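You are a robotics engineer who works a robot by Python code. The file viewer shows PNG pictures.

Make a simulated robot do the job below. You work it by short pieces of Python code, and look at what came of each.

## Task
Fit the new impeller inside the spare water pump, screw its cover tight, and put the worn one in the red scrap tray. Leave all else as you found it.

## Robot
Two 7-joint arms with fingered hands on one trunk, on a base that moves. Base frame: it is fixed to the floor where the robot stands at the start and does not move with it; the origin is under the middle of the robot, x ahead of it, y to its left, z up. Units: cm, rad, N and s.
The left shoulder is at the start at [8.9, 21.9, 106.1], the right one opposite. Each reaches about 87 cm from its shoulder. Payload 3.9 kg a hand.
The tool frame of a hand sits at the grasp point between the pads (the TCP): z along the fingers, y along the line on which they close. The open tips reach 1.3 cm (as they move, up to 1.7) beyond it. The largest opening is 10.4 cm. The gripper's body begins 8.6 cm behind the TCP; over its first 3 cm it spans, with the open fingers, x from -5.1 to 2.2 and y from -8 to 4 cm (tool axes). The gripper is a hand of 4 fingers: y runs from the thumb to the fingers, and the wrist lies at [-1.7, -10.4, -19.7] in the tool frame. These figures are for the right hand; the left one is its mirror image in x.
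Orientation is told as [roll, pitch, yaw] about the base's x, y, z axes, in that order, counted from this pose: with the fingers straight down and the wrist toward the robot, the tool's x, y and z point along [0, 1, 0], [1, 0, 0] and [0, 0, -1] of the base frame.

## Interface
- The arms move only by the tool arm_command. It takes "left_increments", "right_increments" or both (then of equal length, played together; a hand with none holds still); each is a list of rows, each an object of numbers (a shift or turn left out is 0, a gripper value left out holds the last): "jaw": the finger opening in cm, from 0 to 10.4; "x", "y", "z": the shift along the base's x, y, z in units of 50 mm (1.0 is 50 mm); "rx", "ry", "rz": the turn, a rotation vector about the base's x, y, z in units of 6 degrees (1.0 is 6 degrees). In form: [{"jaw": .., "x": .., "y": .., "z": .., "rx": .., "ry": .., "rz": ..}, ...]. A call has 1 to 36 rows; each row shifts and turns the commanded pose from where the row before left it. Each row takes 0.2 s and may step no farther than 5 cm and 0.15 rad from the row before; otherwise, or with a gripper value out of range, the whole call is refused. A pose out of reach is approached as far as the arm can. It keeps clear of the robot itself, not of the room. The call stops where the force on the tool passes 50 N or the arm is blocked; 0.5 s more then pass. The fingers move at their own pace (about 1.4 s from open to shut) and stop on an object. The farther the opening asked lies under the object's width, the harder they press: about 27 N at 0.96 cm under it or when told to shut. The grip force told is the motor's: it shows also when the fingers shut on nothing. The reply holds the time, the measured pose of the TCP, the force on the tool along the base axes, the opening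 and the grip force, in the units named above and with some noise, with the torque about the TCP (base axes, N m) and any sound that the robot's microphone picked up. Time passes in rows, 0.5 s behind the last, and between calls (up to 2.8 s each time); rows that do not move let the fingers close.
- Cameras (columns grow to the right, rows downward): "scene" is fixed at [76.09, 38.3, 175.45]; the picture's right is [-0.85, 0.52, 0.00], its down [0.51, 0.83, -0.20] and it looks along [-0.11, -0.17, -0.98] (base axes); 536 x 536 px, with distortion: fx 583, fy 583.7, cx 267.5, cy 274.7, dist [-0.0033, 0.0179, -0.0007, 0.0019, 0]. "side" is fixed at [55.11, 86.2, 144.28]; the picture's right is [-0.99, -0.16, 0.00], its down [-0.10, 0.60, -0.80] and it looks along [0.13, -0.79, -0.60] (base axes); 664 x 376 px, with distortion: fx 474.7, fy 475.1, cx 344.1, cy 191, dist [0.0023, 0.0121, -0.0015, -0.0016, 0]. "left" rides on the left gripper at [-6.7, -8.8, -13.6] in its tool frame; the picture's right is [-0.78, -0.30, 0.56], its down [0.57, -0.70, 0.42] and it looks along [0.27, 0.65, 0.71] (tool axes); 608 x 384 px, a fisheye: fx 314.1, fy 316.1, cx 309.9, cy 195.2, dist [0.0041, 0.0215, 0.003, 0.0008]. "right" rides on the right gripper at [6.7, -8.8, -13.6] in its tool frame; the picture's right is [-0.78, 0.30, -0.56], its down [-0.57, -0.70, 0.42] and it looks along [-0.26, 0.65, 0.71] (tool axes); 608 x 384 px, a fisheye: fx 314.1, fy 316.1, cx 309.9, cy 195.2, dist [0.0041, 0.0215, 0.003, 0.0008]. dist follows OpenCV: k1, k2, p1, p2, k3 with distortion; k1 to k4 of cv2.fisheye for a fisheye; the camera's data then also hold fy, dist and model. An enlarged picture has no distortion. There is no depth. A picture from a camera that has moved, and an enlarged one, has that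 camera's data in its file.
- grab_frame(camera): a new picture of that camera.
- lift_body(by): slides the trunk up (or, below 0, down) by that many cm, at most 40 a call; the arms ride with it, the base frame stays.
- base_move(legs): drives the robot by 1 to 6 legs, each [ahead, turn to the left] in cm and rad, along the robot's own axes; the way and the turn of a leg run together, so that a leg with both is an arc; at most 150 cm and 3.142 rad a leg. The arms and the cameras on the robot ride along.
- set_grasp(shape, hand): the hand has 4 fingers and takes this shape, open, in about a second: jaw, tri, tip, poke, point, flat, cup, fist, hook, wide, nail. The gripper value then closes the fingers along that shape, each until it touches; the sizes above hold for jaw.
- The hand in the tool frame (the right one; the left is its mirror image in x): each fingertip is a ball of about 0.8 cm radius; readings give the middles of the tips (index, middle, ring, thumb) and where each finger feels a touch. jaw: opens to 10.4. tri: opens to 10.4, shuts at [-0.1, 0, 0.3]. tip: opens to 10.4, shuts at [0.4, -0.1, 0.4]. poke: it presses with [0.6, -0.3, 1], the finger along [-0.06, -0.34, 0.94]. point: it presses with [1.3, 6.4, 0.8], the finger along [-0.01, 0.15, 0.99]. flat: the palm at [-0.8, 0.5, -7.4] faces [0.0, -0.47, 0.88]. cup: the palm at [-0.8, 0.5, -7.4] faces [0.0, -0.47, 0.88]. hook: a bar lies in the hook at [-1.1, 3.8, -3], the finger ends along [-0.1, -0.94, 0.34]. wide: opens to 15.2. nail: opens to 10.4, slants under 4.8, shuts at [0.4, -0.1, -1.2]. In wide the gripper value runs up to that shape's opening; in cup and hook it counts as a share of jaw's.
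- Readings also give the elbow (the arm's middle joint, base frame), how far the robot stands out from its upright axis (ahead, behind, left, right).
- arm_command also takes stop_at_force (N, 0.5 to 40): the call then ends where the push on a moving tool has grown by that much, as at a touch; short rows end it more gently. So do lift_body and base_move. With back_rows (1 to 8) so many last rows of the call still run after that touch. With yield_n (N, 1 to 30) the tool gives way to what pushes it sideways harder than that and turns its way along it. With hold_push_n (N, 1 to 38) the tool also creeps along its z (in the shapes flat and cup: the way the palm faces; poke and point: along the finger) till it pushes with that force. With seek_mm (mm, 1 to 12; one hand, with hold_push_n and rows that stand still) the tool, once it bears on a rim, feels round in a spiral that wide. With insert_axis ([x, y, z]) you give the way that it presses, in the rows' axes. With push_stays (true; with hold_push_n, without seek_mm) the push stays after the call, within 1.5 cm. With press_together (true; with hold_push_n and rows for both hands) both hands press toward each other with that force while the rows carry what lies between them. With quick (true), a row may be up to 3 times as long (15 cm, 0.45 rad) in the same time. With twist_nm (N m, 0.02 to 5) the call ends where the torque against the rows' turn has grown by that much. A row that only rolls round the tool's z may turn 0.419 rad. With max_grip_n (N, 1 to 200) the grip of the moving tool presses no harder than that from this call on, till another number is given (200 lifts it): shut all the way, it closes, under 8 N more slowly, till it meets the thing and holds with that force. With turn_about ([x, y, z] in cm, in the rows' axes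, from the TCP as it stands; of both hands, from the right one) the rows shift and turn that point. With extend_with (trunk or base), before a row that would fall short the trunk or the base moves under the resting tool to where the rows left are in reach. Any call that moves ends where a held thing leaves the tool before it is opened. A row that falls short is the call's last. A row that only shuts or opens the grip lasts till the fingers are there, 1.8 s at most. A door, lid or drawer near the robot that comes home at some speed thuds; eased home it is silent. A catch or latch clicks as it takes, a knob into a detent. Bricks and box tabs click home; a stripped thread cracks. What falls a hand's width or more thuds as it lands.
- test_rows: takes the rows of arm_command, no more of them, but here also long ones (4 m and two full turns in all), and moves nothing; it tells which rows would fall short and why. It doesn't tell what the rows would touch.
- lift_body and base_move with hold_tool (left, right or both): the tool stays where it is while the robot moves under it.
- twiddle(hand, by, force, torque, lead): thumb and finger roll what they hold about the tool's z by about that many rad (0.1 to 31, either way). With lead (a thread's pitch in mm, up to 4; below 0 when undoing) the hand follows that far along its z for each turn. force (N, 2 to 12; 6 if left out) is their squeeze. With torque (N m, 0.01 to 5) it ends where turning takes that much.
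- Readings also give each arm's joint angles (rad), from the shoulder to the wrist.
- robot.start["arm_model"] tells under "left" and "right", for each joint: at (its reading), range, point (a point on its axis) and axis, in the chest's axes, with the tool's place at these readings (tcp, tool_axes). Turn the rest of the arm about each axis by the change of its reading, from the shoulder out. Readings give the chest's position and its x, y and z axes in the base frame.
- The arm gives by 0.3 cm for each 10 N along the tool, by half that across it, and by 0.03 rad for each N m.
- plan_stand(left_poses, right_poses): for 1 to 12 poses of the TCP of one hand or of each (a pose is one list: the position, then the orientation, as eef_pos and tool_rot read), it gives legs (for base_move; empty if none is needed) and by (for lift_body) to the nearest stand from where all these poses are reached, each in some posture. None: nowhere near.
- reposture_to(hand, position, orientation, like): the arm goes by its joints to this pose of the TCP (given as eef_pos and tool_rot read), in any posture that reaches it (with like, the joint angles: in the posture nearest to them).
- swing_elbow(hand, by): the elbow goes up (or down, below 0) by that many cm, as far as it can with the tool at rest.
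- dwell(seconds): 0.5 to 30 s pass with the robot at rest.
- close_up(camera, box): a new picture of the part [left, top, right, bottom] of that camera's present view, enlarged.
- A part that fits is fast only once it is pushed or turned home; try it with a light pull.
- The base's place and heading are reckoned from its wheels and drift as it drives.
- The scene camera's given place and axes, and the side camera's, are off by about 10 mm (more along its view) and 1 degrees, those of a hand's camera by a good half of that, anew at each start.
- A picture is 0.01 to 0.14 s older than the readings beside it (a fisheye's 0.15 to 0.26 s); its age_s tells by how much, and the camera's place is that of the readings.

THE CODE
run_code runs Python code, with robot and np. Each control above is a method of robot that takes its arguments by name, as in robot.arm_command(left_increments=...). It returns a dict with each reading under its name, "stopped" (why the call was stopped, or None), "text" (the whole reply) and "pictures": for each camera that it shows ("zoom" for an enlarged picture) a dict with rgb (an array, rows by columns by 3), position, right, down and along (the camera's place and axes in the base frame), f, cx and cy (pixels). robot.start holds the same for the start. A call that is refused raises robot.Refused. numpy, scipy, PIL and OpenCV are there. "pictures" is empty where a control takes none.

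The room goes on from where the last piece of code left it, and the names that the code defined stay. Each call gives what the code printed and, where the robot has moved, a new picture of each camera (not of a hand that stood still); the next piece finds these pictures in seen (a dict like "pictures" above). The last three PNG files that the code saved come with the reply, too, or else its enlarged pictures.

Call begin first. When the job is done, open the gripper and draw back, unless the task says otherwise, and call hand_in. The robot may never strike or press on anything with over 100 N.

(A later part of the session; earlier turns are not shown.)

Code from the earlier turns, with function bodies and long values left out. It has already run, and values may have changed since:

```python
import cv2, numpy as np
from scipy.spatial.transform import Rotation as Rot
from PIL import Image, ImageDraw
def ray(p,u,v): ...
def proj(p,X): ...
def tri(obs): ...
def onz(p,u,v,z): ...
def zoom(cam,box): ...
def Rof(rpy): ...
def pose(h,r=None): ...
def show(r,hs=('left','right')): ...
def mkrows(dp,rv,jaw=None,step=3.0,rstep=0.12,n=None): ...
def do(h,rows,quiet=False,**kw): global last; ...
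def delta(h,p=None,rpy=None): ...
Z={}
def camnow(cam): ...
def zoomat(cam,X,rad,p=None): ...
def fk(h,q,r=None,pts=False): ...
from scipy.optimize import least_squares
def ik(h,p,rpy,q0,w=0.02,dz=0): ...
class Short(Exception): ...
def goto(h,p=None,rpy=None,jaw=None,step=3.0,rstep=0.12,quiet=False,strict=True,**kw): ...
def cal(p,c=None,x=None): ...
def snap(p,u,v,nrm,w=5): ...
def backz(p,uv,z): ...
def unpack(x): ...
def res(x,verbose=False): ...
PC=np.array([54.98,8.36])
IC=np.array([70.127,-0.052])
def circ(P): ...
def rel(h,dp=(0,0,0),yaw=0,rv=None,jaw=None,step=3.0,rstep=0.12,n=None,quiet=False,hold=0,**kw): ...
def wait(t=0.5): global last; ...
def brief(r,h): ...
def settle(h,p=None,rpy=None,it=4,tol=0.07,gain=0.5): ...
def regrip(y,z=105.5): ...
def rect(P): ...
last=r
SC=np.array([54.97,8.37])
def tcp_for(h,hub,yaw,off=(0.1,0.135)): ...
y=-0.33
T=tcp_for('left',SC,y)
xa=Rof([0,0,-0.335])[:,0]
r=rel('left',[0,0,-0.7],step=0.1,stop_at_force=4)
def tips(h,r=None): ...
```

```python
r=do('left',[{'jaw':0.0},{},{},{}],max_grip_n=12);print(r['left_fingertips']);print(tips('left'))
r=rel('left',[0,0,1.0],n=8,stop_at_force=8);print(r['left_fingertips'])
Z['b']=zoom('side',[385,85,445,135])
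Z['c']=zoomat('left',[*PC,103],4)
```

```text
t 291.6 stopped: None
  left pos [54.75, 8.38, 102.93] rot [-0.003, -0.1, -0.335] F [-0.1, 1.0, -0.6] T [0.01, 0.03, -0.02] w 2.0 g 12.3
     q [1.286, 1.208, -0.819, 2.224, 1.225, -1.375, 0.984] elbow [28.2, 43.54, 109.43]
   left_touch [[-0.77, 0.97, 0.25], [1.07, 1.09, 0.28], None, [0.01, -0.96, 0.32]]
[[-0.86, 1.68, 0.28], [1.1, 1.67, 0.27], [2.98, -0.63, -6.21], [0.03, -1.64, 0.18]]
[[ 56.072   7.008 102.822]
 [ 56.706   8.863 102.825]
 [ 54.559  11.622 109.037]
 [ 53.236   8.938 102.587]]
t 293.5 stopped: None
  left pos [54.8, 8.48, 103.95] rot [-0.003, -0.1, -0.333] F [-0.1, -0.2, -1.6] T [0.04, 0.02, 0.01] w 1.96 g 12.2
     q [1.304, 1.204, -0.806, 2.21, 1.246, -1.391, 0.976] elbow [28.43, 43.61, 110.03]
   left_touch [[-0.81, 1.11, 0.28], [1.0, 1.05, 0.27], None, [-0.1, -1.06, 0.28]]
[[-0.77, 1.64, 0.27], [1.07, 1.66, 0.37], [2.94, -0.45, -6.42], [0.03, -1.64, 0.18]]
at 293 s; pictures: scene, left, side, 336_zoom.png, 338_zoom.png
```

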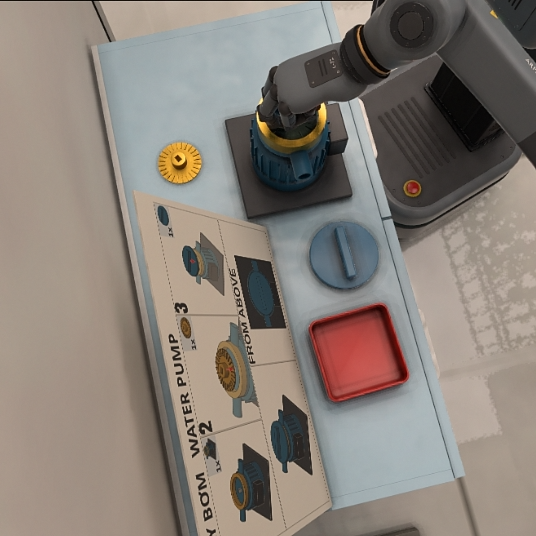

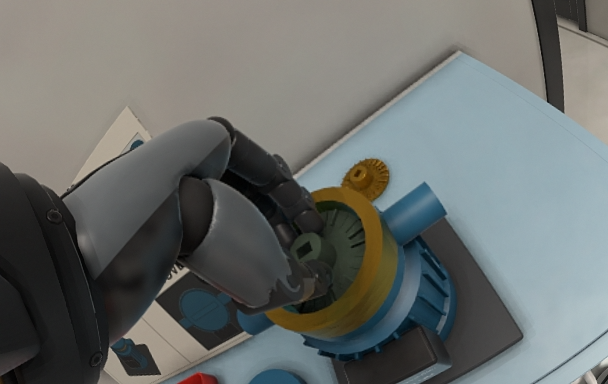

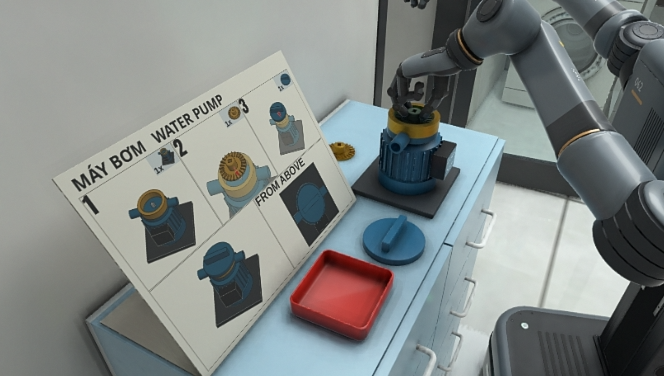

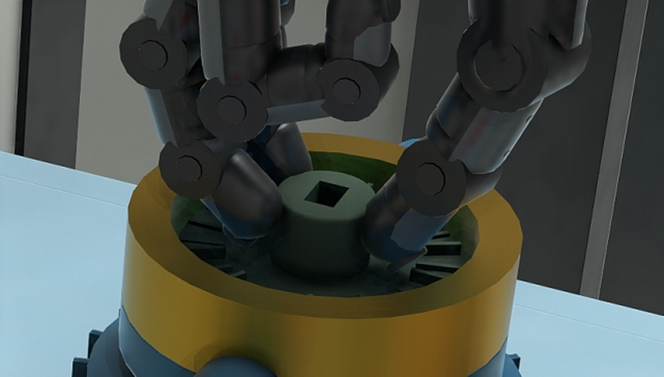

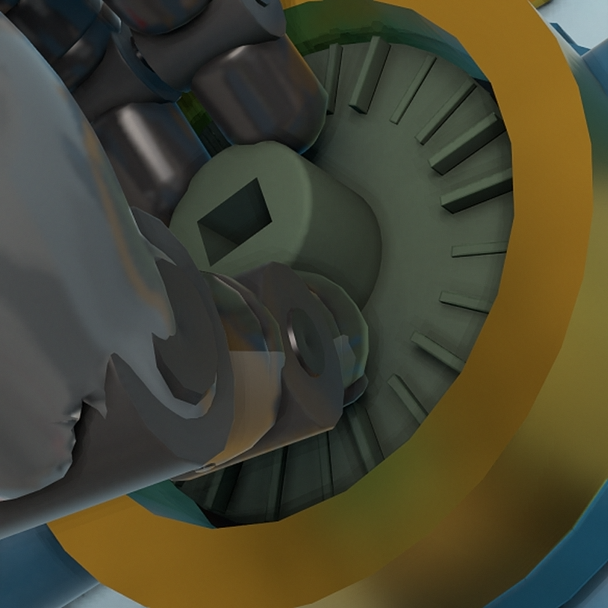

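```python
r=rel('left',[0,0,1.6],n=10,stop_at_force=8)
r=rel('left',[0,0,2.5],n=6,hold=3);print(r['left_fingertips'],r.get('left_mean force'))
Z['b']=zoom('side',[380,70,450,135])
Z['c']=zoomat('left',[*PC,107],4)
```

```text
t 295.8 stopped: None
  left pos [54.8, 8.32, 105.7] rot [-0.003, -0.102, -0.333] F [-0.2, -0.5, -1.6] T [-0.02, 0.04, -0.01] w 1.95 g 12.0
     q [1.335, 1.196, -0.789, 2.185, 1.279, -1.419, 0.963] elbow [28.44, 43.03, 110.47]
   left_touch [[-0.85, 1.16, 0.37], [1.02, 0.97, 0.18], None, [0.01, -0.87, 0.32]]
t 297.6 stopped: None
  left pos [54.74, 8.31, 107.96] rot [-0.003, -0.1, -0.335] F [0.3, -0.5, -1.3] T [0.02, -0.05, 0.02] w 1.95 g 11.4
     q [1.384, 1.182, -0.764, 2.143, 1.326, -1.459, 0.941] elbow [28.88, 42.4, 111.52]
   left_touch [[-0.77, 1.1, 0.34], [1.15, 1.09, 0.12], None, [-0.04, -1.08, 0.3]]
[[-0.77, 1.64, 0.27], [1.14, 1.61, 0.2], [2.98, -0.5, -6.44], [-0.03, -1.7, 0.18]] [0.14, -0.41, -1.26]
at 298 s; pictures: scene, left, side, 342_zoom.png, 344_zoom.png
```

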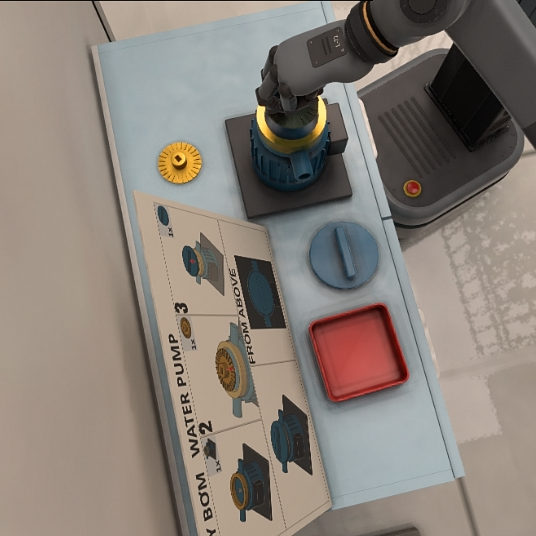

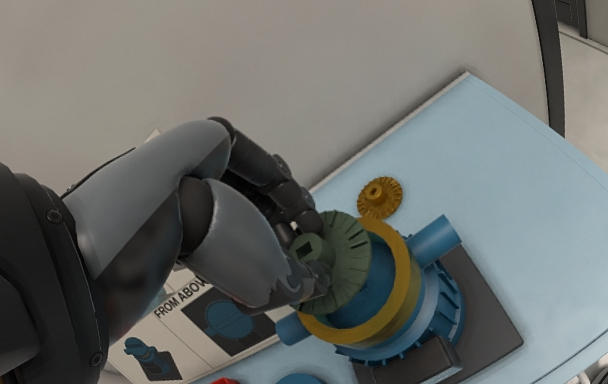

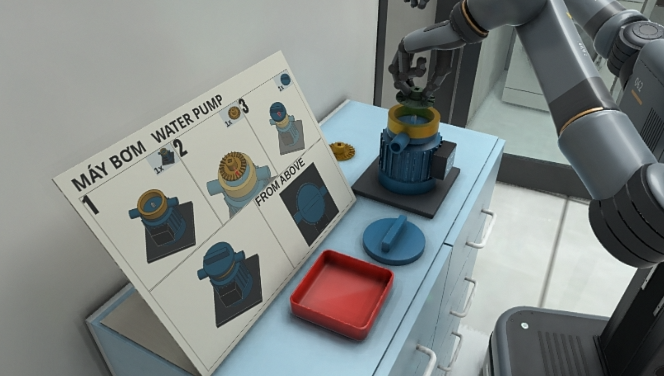

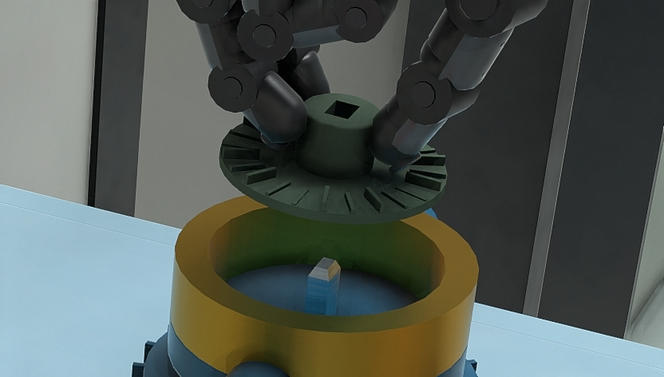

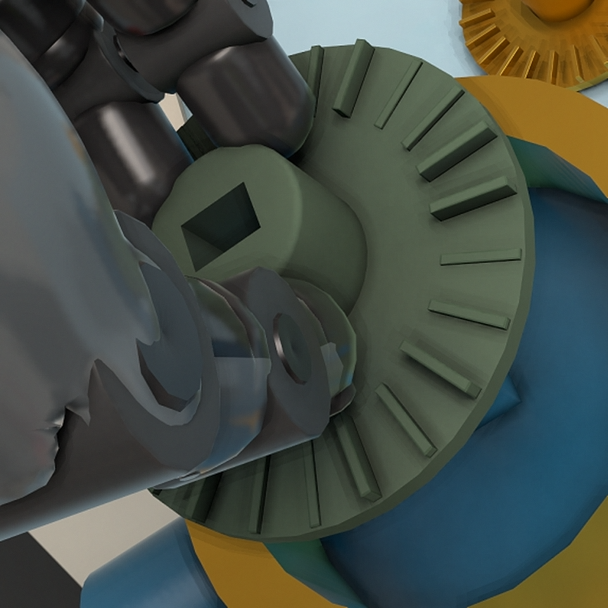

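```python
sc=cal(seen['scene'],'scene')
TR=np.array([onz(sc,u,v,90.8) for u,v in [(307,322),(384,303),(410,380),(331,404)]]);print(TR,TR.mean(0))
TC=TR.mean(0)[:2]
r=goto('left',[55.5,22,108],[0,-0.08,-0.33],quiet=True,step=1.5)
r=goto('left',[TC[0]-0.3,TC[1],100],[0,-0.06,-0.33],quiet=True,step=1.5)
r=goto('left',[TC[0]-0.3,TC[1],93.5],[0,-0.06,-0.33],step=1.0,stop_at_force=5)
Z['b']=zoom('side',[280,200,420,345])
```

```text
[[66.68  32.622 90.8  ]
 [55.433 36.139 90.8  ]
 [58.425 47.454 90.8  ]
 [69.99  44.413 90.8  ]] [62.632 40.157 90.8  ]
t 306.4 stopped: None
  left pos [62.32, 40.07, 93.4] rot [0.004, -0.055, -0.33] F [0.8, 0.8, -1.0] T [0.01, 0.03, -0.01] w 1.97 g 11.9
     q [0.82, 1.595, -0.656, 1.745, 1.649, -0.972, 0.072] elbow [16.71, 49.66, 108.28]
   left_touch [[-0.77, 1.08, 0.38], [1.11, 1.17, 0.15], None, [-0.03, -1.01, 0.31]]
at 306 s; pictures: scene, left, side, 349_zoom.png
```

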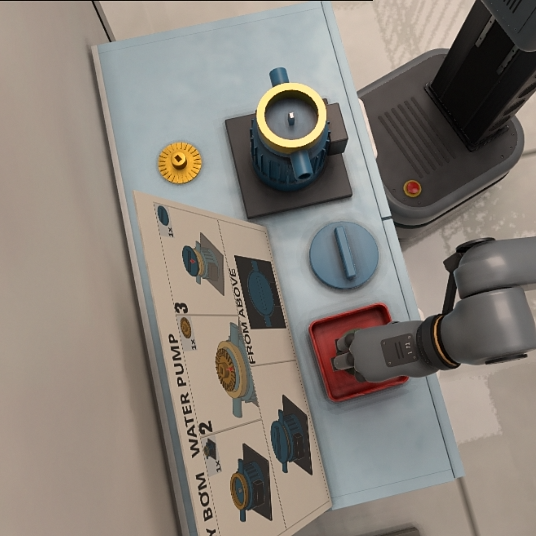

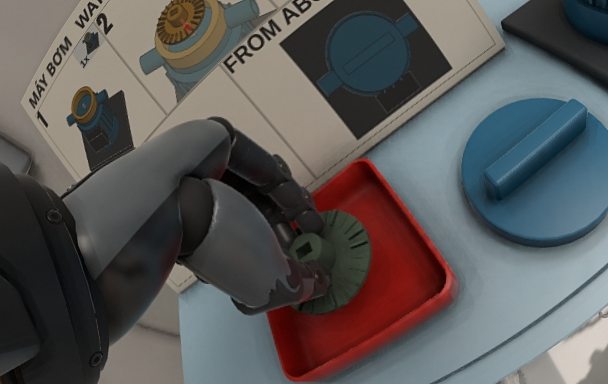

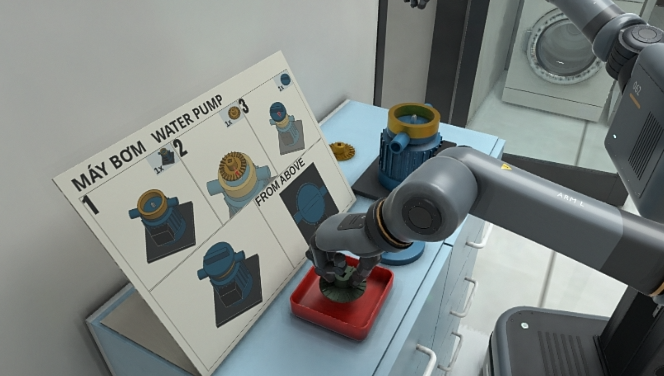

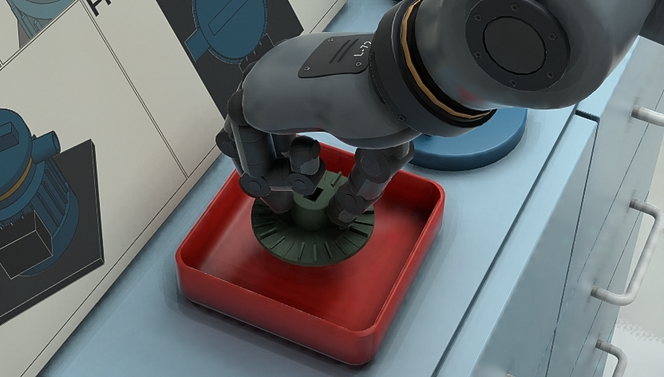

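```python
r=rel('left',[0,0,-4.2],step=0.15,stop_at_force=3)
if r['stopped']:
    r=do('left',[{'jaw':3.2},{},{}])
    r=rel('left',[0,0,6],step=1.0,quiet=True)
    r=goto('left',[57,30,112],[0,0,-0.33],quiet=True)
    Z['b']=zoom('side',[280,230,420,345])
    Z['s1']=zoom('scene',[247,70,337,160]);Z['s1']['cam']='scene'
    Z['s2']=zoom('side',[385,95,445,140]);Z['s2']['cam']='side'
```

```text
t 311.6 stopped: stopped in row 23 (left hand): the force on the tool changed by as much as was asked; the commanded pose now lies on the row's line, as far along as the tool got
  left pos [62.24, 40.02, 90.48] rot [0.004, -0.057, -0.33] F [0.9, 1.1, 1.6] T [0.02, 0.0, 0.01] w 1.57 g 12.1
     q [0.768, 1.585, -0.674, 1.758, 1.618, -0.908, 0.075] elbow [16.97, 49.83, 107.42]
   left_touch [[-0.82, 1.2, 0.44], [1.12, 1.09, 0.27], None, [-0.03, -1.1, 0.32]]
t 313.1 stopped: None
  left pos [62.27, 40.0, 90.53] rot [0.004, -0.055, -0.33] F [0.5, -0.2, 1.7] T [0.01, 0.04, -0.03] w 3.46 g 0.1
     q [0.77, 1.585, -0.674, 1.758, 1.616, -0.909, 0.077] elbow [16.97, 49.83, 107.42]
   left_touch [None, None, None, [-0.29, -2.76, 0.95]]
at 316 s; pictures: scene, left, side, 355_zoom.png, 356_zoom.png, 357_zoom.png
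```

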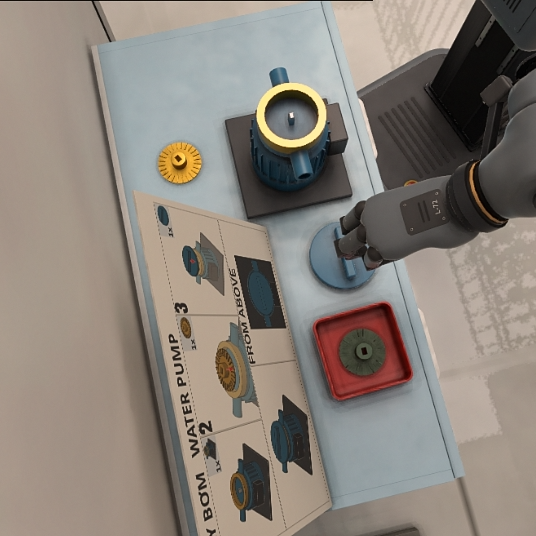

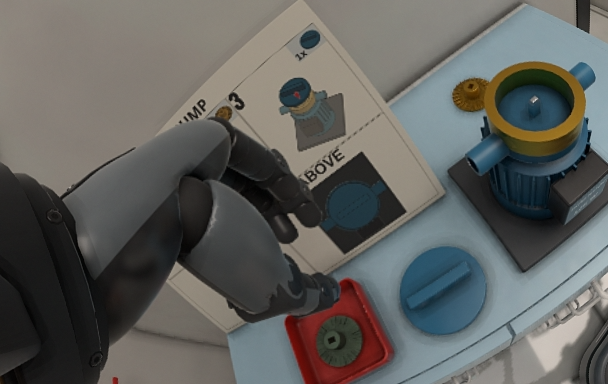

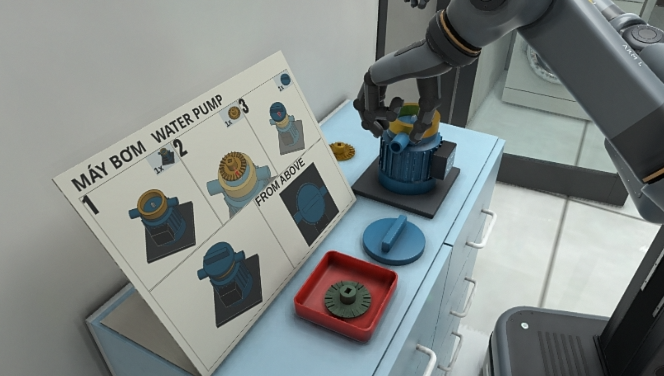

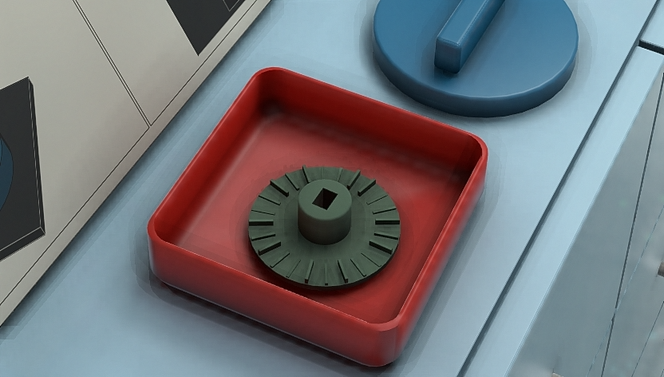

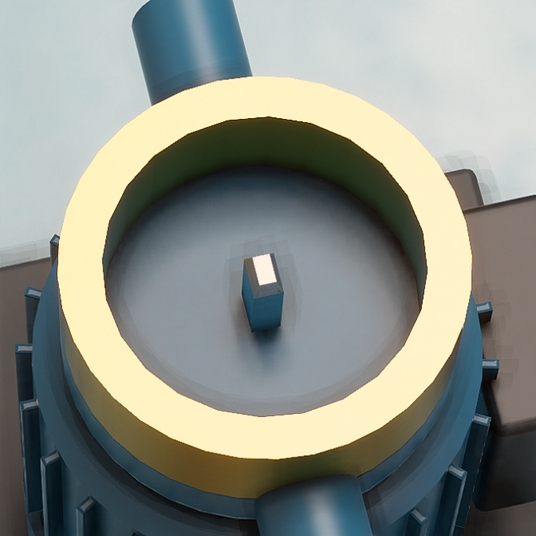

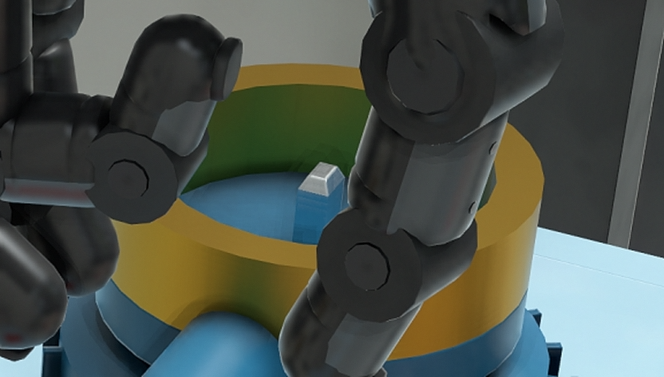

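```python
a=cal(Z['s1']);b=cal(Z['s2'])
print(tri([(a,264.5,269.5),(b,322.5,171)]))
print(rect(backz(a,[(253,257),(270,254),(276,282),(259,285)],102.8)))
r=goto('left',[50,32,116],[0,0,-0.33],quiet=True)
r=robot.set_grasp(shape='tri',hand='right');last=r
y=1.0;T=tcp_for('right',IC,y)
r=goto('right',[63,-8,110],[0,0,y],jaw=3.0,quiet=True)
r=goto('right',[*T,100],[0,0,y],step=1.5,stop_at_force=6)
print(r['right_fingertips'])
```

```text
(array([ 54.94 ,   8.378, 102.845]), [0.0, 0.0])
(array([ 54.923,   8.358, 102.8  ]), np.float64(0.3969961151685766), np.float64(2.7825487374609983), np.float64(0.705582766139395), np.float64(1.214269742145039))
t 326.9 stopped: None
  right pos [69.99, -0.27, 99.78] rot [0.001, -0.005, 1.002] F [-0.7, -0.1, -0.2] T [0.01, 0.01, 0.01] w 2.92 g 0.0
     q [1.532, 0.63, -0.941, 1.173, 1.597, -1.258, -0.157] elbow [37.07, -28.32, 109.12]
[[0.92, 2.16, 0.37], [-1.1, 2.31, 0.39], [-2.94, -0.75, -5.5], [0.02, -2.29, 0.25]]
at 327 s; pictures: scene, right, left, side
```

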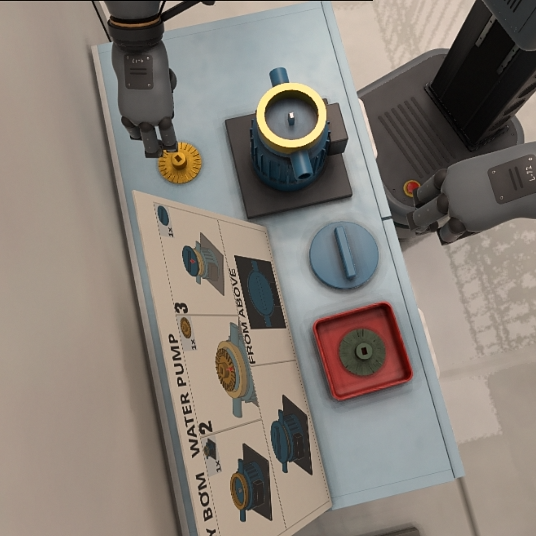

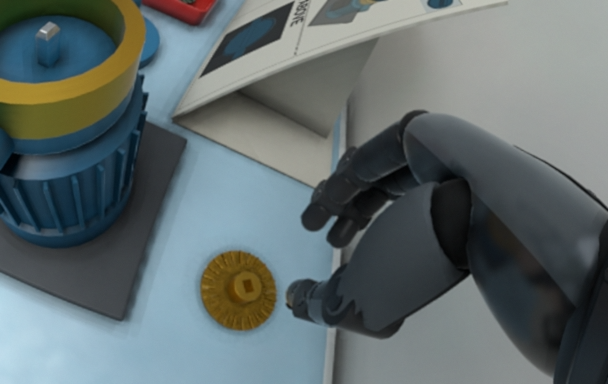

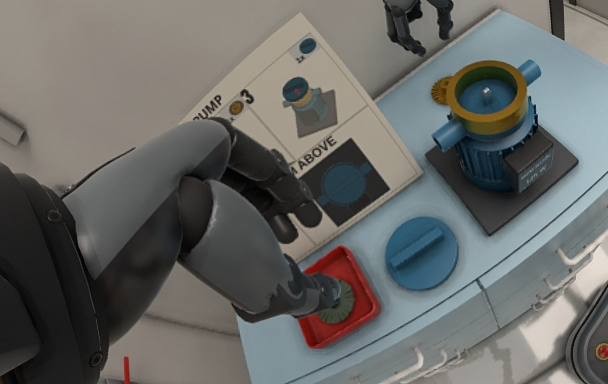

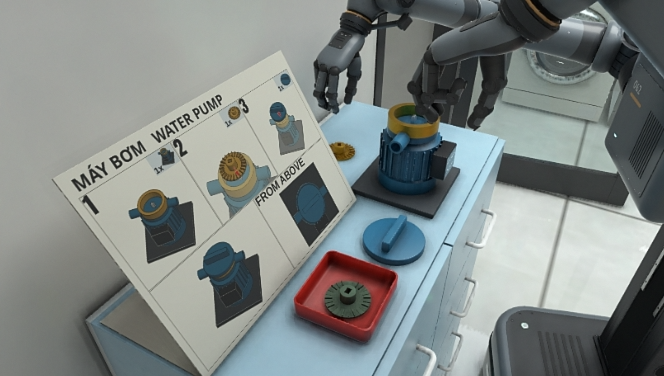

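```python
r=goto('left',[42,34,116],[0,0,-0.33],quiet=True)
r=goto('right',[*T,92.2],[0,0,y],step=1.0,stop_at_force=4,quiet=True)
settle('right',[*T,92.2],[0,0,y])
r=rel('right',[0,0,-2.25],step=0.15,stop_at_force=2.0);print(tips('right'))
Z['b']=zoom('side',[300,110,390,175])
Z['c']=zoomat('right',[*IC,89.3],4)
```

```text
settled right [69.83 -0.06 92.28] [ 0.    -0.005  1.001]
t 340.3 stopped: None
  right pos [70.0, -0.08, 89.95] rot [0.001, -0.006, 0.998] F [-1.3, 0.0, 0.2] T [0.05, -0.01, -0.01] w 2.92 g 0.0
     q [1.372, 0.635, -1.002, 1.271, 1.515, -1.11, -0.145] elbow [36.99, -29.73, 104.45]
[[70.398  2.236 89.594]
 [72.177  1.267 89.573]
 [72.051 -2.334 95.442]
 [68.743 -1.992 89.686]]
at 340 s; pictures: scene, right, left, side, 375_zoom.png, 377_zoom.png
```

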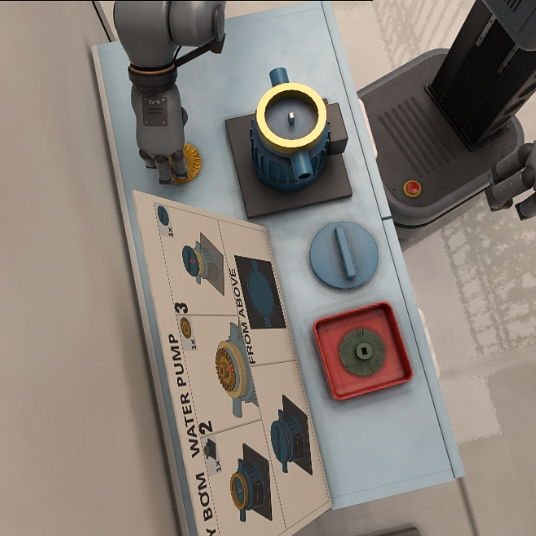

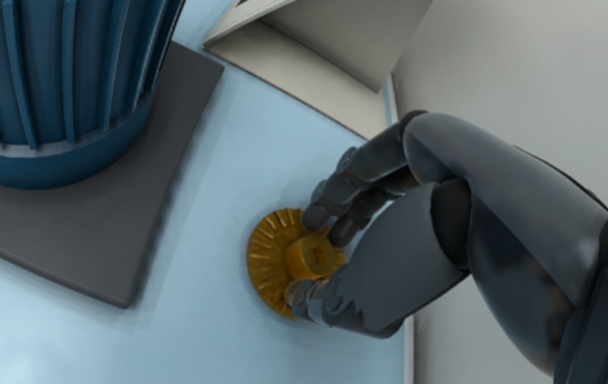

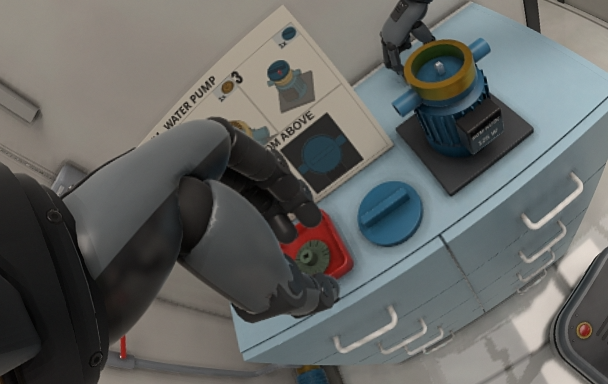

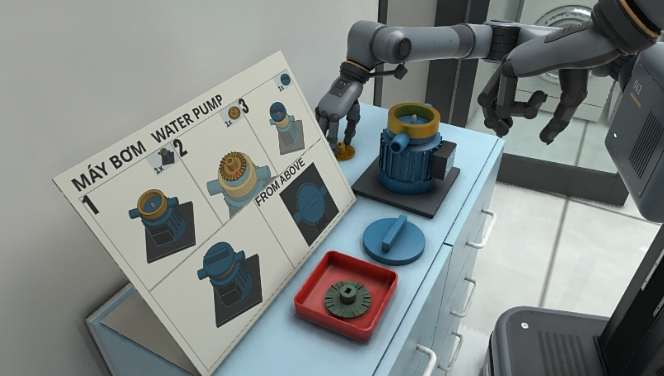

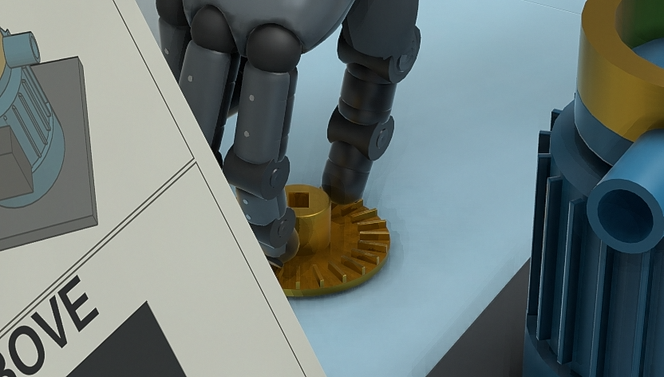

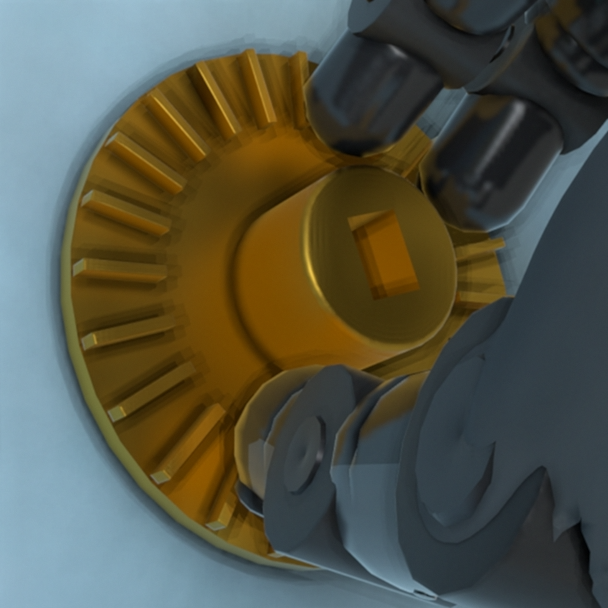

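```python
a=cal(Z['c']);print('before',rect(backz(a,[(347,217),(395,209),(420,290),(373,299)],89.93)))
r=do('right',[{'jaw':2.3},{},{'jaw':1.9},{},{'jaw':0.0},{},{}],max_grip_n=12);print(r['right_fingertips']);print(tips('right'))
Z['g0']=zoomat('right',[*IC,89.3],4)
r=rel('right',[0,0,3],step=0.5,hold=3);print(r['right_fingertips'],r.get('right_mean force'))
Z['g1']=zoomat('right',[*IC,92.3],4)
Z['b']=zoom('side',[300,100,390,165])
```

```text
before (array([70.096, -0.073, 89.93 ]), np.float64(0.7675154265570181), np.float64(0.13256802334137002), np.float64(1.0533149758462237), np.float64(-1.4183703896262911))
t 342.4 stopped: None
  right pos [70.0, -0.06, 89.95] rot [0.001, -0.006, 0.998] F [1.1, 0.4, 0.0] T [0.03, 0.0, -0.01] w 2.26 g 9.3
     q [1.37, 0.635, -1.002, 1.271, 1.515, -1.11, -0.145] elbow [36.73, -29.54, 104.5]
   right_touch [[0.57, 1.36, 0.32], [-0.69, 1.4, 0.33], None, [0.01, -0.98, 0.21]]
[[0.79, 1.83, 0.3], [-1.08, 1.82, 0.33], [-3.01, -0.5, -6.4], [-0.06, -1.73, 0.19]]
[[70.329  1.908 89.662]
 [71.895  0.886 89.63 ]
 [72.243 -2.147 96.344]
 [69.113 -1.545 89.75 ]]
t 344.3 stopped: None
  right pos [69.93, -0.1, 93.14] rot [-0.002, 0.001, 1.001] F [0.0, -0.1, -1.9] T [0.0, 0.0, 0.02] w 2.07 g 11.6
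     q [1.424, 0.639, -0.995, 1.251, 1.546, -1.152, -0.143] elbow [37.07, -29.54, 105.96]
   right_touch [[0.58, 1.36, 0.26], [-0.7, 1.29, 0.24], None, [0.04, -1.05, 0.23]]
[[0.8, 1.69, 0.43], [-1.11, 1.7, 0.28], [-3.01, -0.5, -6.4], [-0.06, -1.73, 0.19]] [0.16, 0.08, -1.24]
at 344 s; pictures: scene, right, side, 381_zoom.png, 384_zoom.png, 385_zoom.png
```

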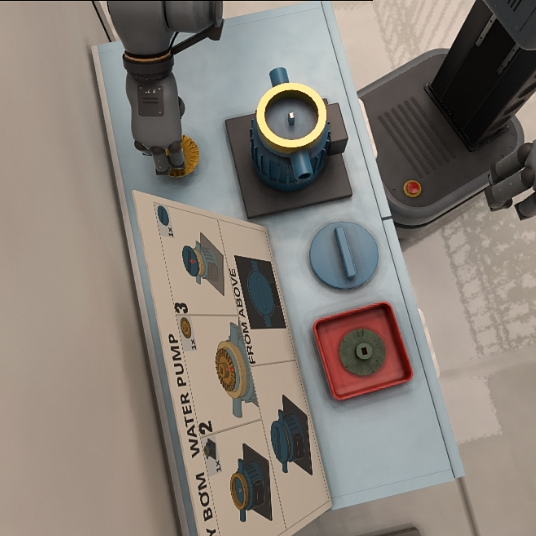

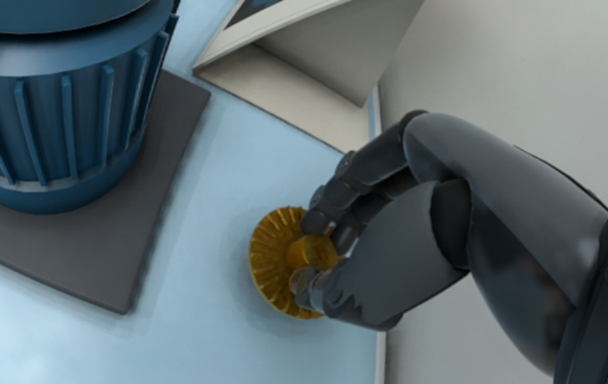

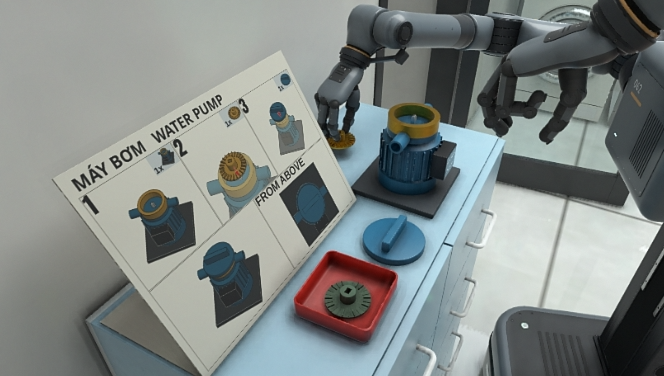

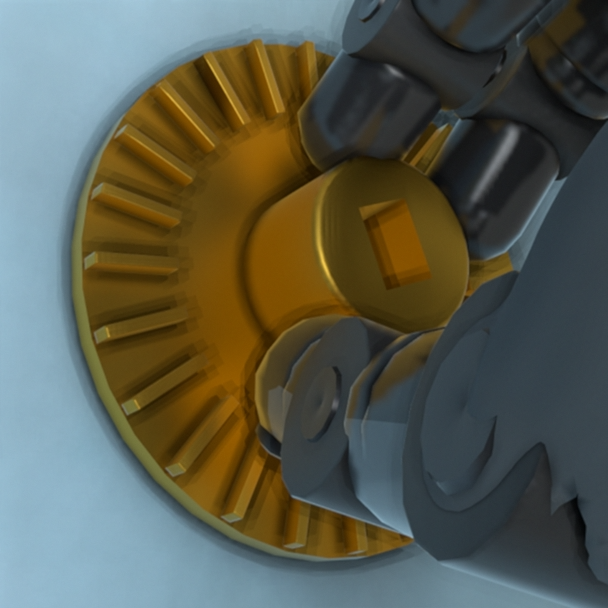

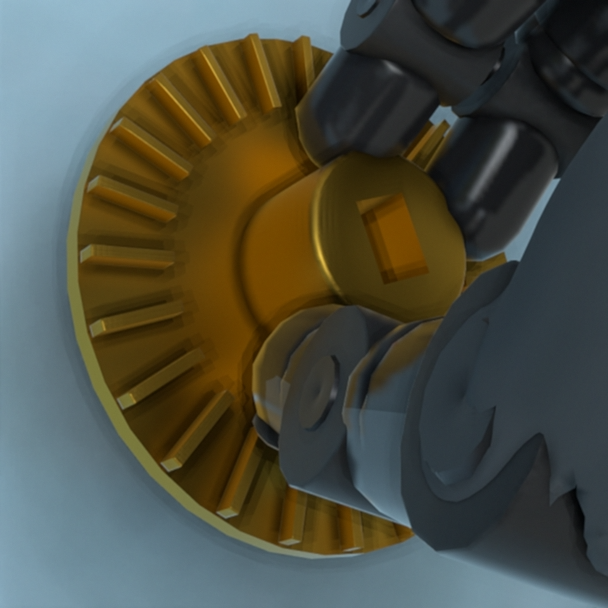

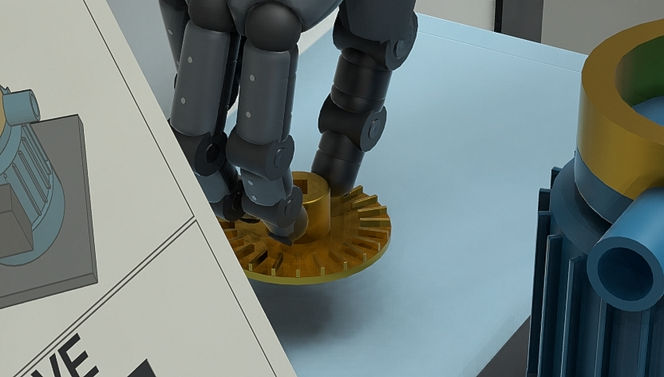

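```python
r=goto('right',[68.5,-0.5,108.5],[0,0,0.9],step=1.5,quiet=True)
y=0.51;T=tcp_for('right',[54.94,8.38],y,off=(0.15,0.2))
r=goto('right',[*T,108.5],[0,0,y],step=1.5,quiet=True)
r=rel('right',[0,0,-2.3],step=0.5,quiet=True,hold=1,stop_at_force=3)
settle('right',[*T,106.2],[0,0,y])
Z['h1']=zoomat('right',[*SC,105.3],4)
Z['h2']=zoom('side',[383,85,445,130]);Z['h2']['cam']='side'
Z['h3']=zoom('scene',[247,60,337,150]);Z['h3']['cam']='scene'
```

```text
settled right [ 54.77   8.36 106.2 ] [-0.002  0.006  0.514]
at 356 s; pictures: scene, right, side, 399_zoom.png, 400_zoom.png, 401_zoom.png
```

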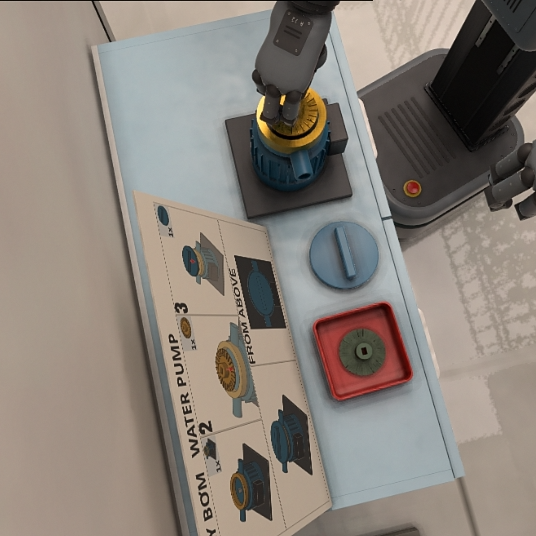

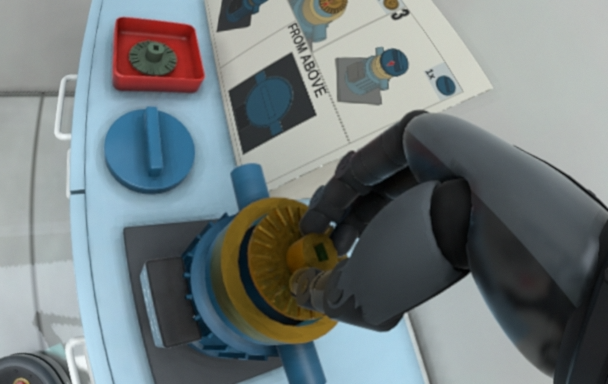

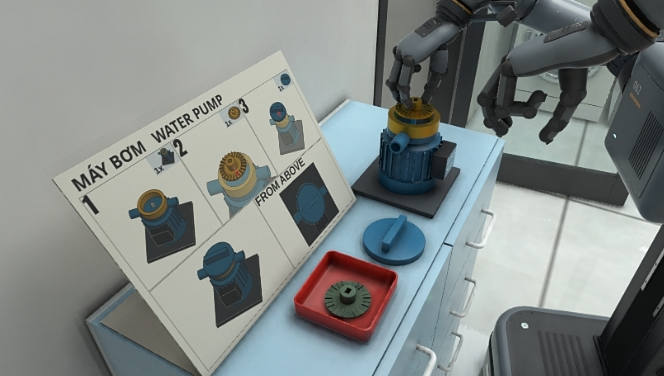

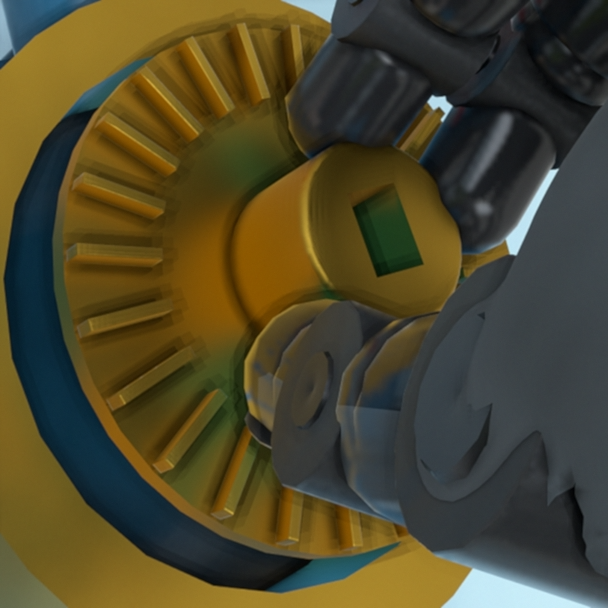

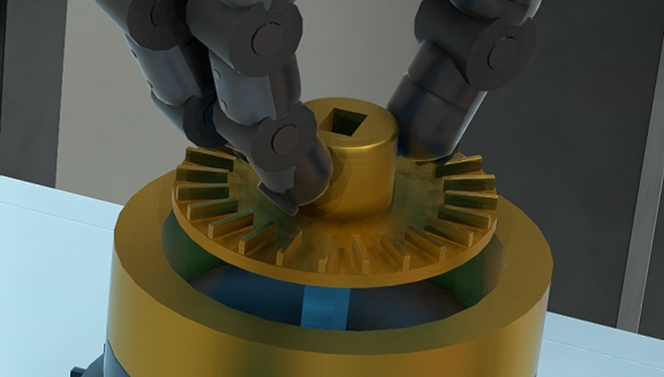

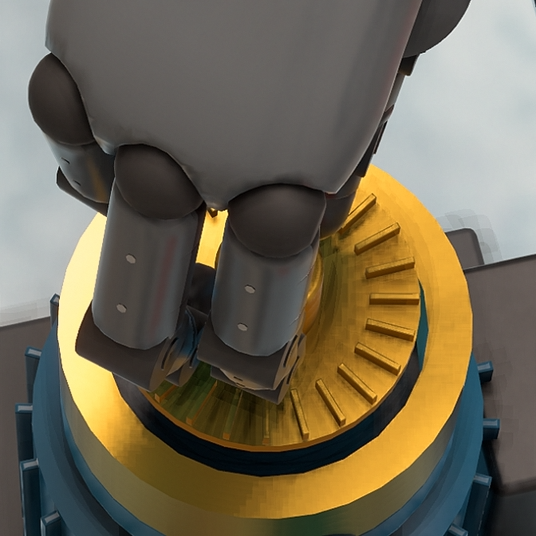

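```python
def fit_imp(holes,rims,x0,R=3.5,H=None):
    def f(x):
        c=x[:3];Rm=Rot.from_rotvec([x[3],x[4],0]).as_matrix()@Rot.from_rotvec([0,0,x[5]]).as_matrix();n=Rm[:,2];out=[]
        def onpl(p,uv,c0):
            uv=np.array(uv,float);d=np.outer((uv[:,0]-p['cx'])/p['f'],p['right'])+np.outer((uv[:,1]-p['cy'])/p['f'],p['down'])+p['along']
            t=((c0-p['position'])@n)/(d@n);return (p['position']+d*t[:,None]-c0)@Rm
        for k,uv in holes.items():
            L=onpl(cal(Z[k]),uv,c)[:,:2];out.append((L-np.sign(L)*[0.522,0.37]).ravel())
        for k,uv in rims.items():
            L=onpl(cal(Z[k]),uv,c-n*x[6])[:,:2];out.append(np.hypot(*L.T)-R)
        out.append([(x[6]-2.0)*0.3])
        return np.concatenate(out)
    s=least_squares(f,x0,loss='soft_l1',f_scale=0.04);print('res',s.fun)
    x=s.x;n=Rot.from_rotvec([x[3],x[4],0]).as_matrix()[:,2]
    print('top',x[:3],'tilt',x[3:5],'ang',x[5],'H',x[6],'bottom',x[:3]-n*x[6]);return x
def snaps(k,pts,c,w=4):
    return [snap(Z[k],u,v,(np.array([u,v])-c)/np.linalg.norm(np.array([u,v])-c),w)[:2] for u,v in pts]
x=fit_imp({'h1':[(352,207),(394,183),(423,264),(378,277)],'h2':[(333,108),(367,115),(351,137)]},
 {'h1':snaps('h1',[(54,260),(68,150),(75,370),(110,440),(200,526),(290,556)],[290,280]),
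  'h2':snaps('h2',[(180,228),(215,258),(280,280),(340,288),(420,278),(480,249)],[335,100]),
  'h3':snaps('h3',[(265,452),(340,432),(400,380),(190,432)],[265,295])},[54.94,8.38,106.2,0,0,1.25,2.0])
```

```text
res [-0.161 -0.053 -0.003 -0.051 -0.01  -0.005 -0.002 -0.04   0.054  0.062 -0.002  0.061 -0.019  0.065 -0.02   0.014 -0.028 -0.022 -0.037 -0.058 -0.019
  0.023  0.013 -0.001  0.007  0.056 -0.036 -0.     0.01  -0.071 -0.031]
top [ 55.074   8.485 106.046] tilt [-0.06  -0.019] ang 1.2845403206032153 H 1.8977486016113116 bottom [ 55.11    8.371 104.152]
at 356 s; pictures: none, as the robot has not moved
```

```python
Vc=[(300,53),(248,51),(197,63),(152,92),(111,140),(86,198),(78,267),(88,343),(115,414),(159,480),(216,526)]
Vh=[(291,26),(240,23),(188,40),(143,69),(104,120),(80,181),(73,252),(84,328),(114,402),(163,464),(222,512)]
Hc=[(347,217),(395,209),(420,290),(373,299)];Hh=[(351,193),(396,184),(423,264),(378,276)]
a=cal(Z['c'])
for z in(88.4,88.6,88.8):
    P=backz(a,Vc,z);print(z,circ(P),np.degrees(np.diff(np.unwrap(np.arctan2(P[:,1]+0.073,P[:,0]-70.096)))).mean())
M=np.r_[backz(a,Hc,89.93),backz(a,Vc,88.6)]-[70.096,-0.073,89.93]
b=cal(Z['h1'])
def f(x): return (proj(b,x[:3]+Rot.from_rotvec([x[3],x[4],0]).apply(Rot.from_rotvec([0,0,x[5]]).apply(M)))-np.array(Hh+Vh)).ravel()
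s=least_squares(f,[54.94,8.38,106.2,0,0,-0.49]);print(s.x,s.fun, 'ang',s.x[5]-1.41+np.pi)
x=fit_imp({'h1':Hh,'h2':[(333,108),(367,115),(351,137)]},
 {'h1':snaps('h1',[(54,260),(68,150),(75,370),(110,440),(200,526),(290,556)],[290,280]),
  'h2':snaps('h2',[(180,228),(215,258),(280,280),(340,288),(420,278),(480,249)],[335,100]),
  'h3':snaps('h3',[(265,452),(340,432),(400,380),(190,432)],[265,295])},[54.94,8.38,106.2,0,0,1.25,2.0])
# rim as seen by the right camera
print(circ(backz(b,[(4,280),(14,358),(85,500),(215,585),(270,591),(45,135)],103.03)))
```

```text
88.4 (array([70.11 , -0.084]), np.float64(3.4233100983868154)) 15.04676452767536
88.6 (array([69.97 , -0.136]), np.float64(3.377122046715008)) 14.678695345630274
88.8 (array([69.831, -0.187]), np.float64(3.3309339950434675)) 14.301431784826026
[ 55.14    8.468 106.019  -0.012   0.01   -0.464] [-3.564 -0.397 -0.094 -0.835  0.799  1.425 -1.586 -0.122  1.774 -0.437 -0.248  1.798  0.155 -1.607  0.197  0.314 -1.079 -0.34  -0.704 -1.138  0.38
 -1.114  2.047  0.556  1.859 -1.437 -0.223  2.897  0.214  0.335] ang 1.2680877183295105
res [-0.013 -0.082 -0.014 -0.043 -0.004 -0.013 -0.013 -0.054  0.084  0.053 -0.002  0.049 -0.021  0.093 -0.018  0.013 -0.024 -0.015 -0.03  -0.05  -0.021
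  0.022  0.012 -0.002  0.009  0.06  -0.041 -0.004  0.009 -0.075 -0.028]
top [ 55.077   8.492 106.059] tilt [-0.061 -0.019] ang 1.245011623636007 H 1.9062741430688515 bottom [ 55.114   8.375 104.157]
(array([55.161,  8.396]), np.float64(3.7337961277987444))
at 356 s; pictures: none, as the robot has not moved
```

```python
M=np.r_[backz(a,Hc,89.93),backz(a,Vc,88.42)]-[70.096,-0.073,89.93]
s=least_squares(f,[54.94,8.38,106.2,0,0,-0.49]);print(s.x,np.abs(s.fun).mean(), 'ang',s.x[5]-1.41+np.pi)
xp=s.x
th0=np.angle(np.mean(np.exp(24j*np.arctan2(M[4:,1],M[4:,0]))))/24
def model_pts(x):
    th=th0+np.arange(24)*np.pi/12;t2=np.linspace(0,2*np.pi,72)
    P=np.r_[M[:4],np.c_[3.42*np.cos(th),3.42*np.sin(th),-1.51+0*th],np.c_[3.5*np.cos(t2),3.5*np.sin(t2),-2.0+0*t2]]
    return x[:3]+Rot.from_rotvec([x[3],x[4],0]).apply(Rot.from_rotvec([0,0,x[5]]).apply(P))
def overlay(k,P,name,sc=2,col=(255,0,0)):
    p=cal(Z[k]);im=Image.fromarray(p['rgb']).resize((p['rgb'].shape[1]*sc,p['rgb'].shape[0]*sc),Image.BICUBIC);d=ImageDraw.Draw(im)
    for u,v in (proj(p,P)+.5)*sc: d.ellipse([u-2,v-2,u+2,v+2],fill=col)
    im.save(name)
t2=np.linspace(0,2*np.pi,48);RING=np.c_[54.95+4.7*np.cos(t2),8.37+4.7*np.sin(t2),103.03+0*t2]
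overlay('h2',np.r_[model_pts(xp),RING],'o1.png');overlay('h3',np.r_[model_pts(xp),RING],'o2.png');overlay('h1',np.r_[model_pts(xp),RING],'o3.png')
```

```text
[ 55.146   8.465 106.012  -0.011   0.012  -0.463] 0.9613444723710991 ang 1.2685256390735176
at 356 s; pictures: o1.png, o2.png, o3.png
```

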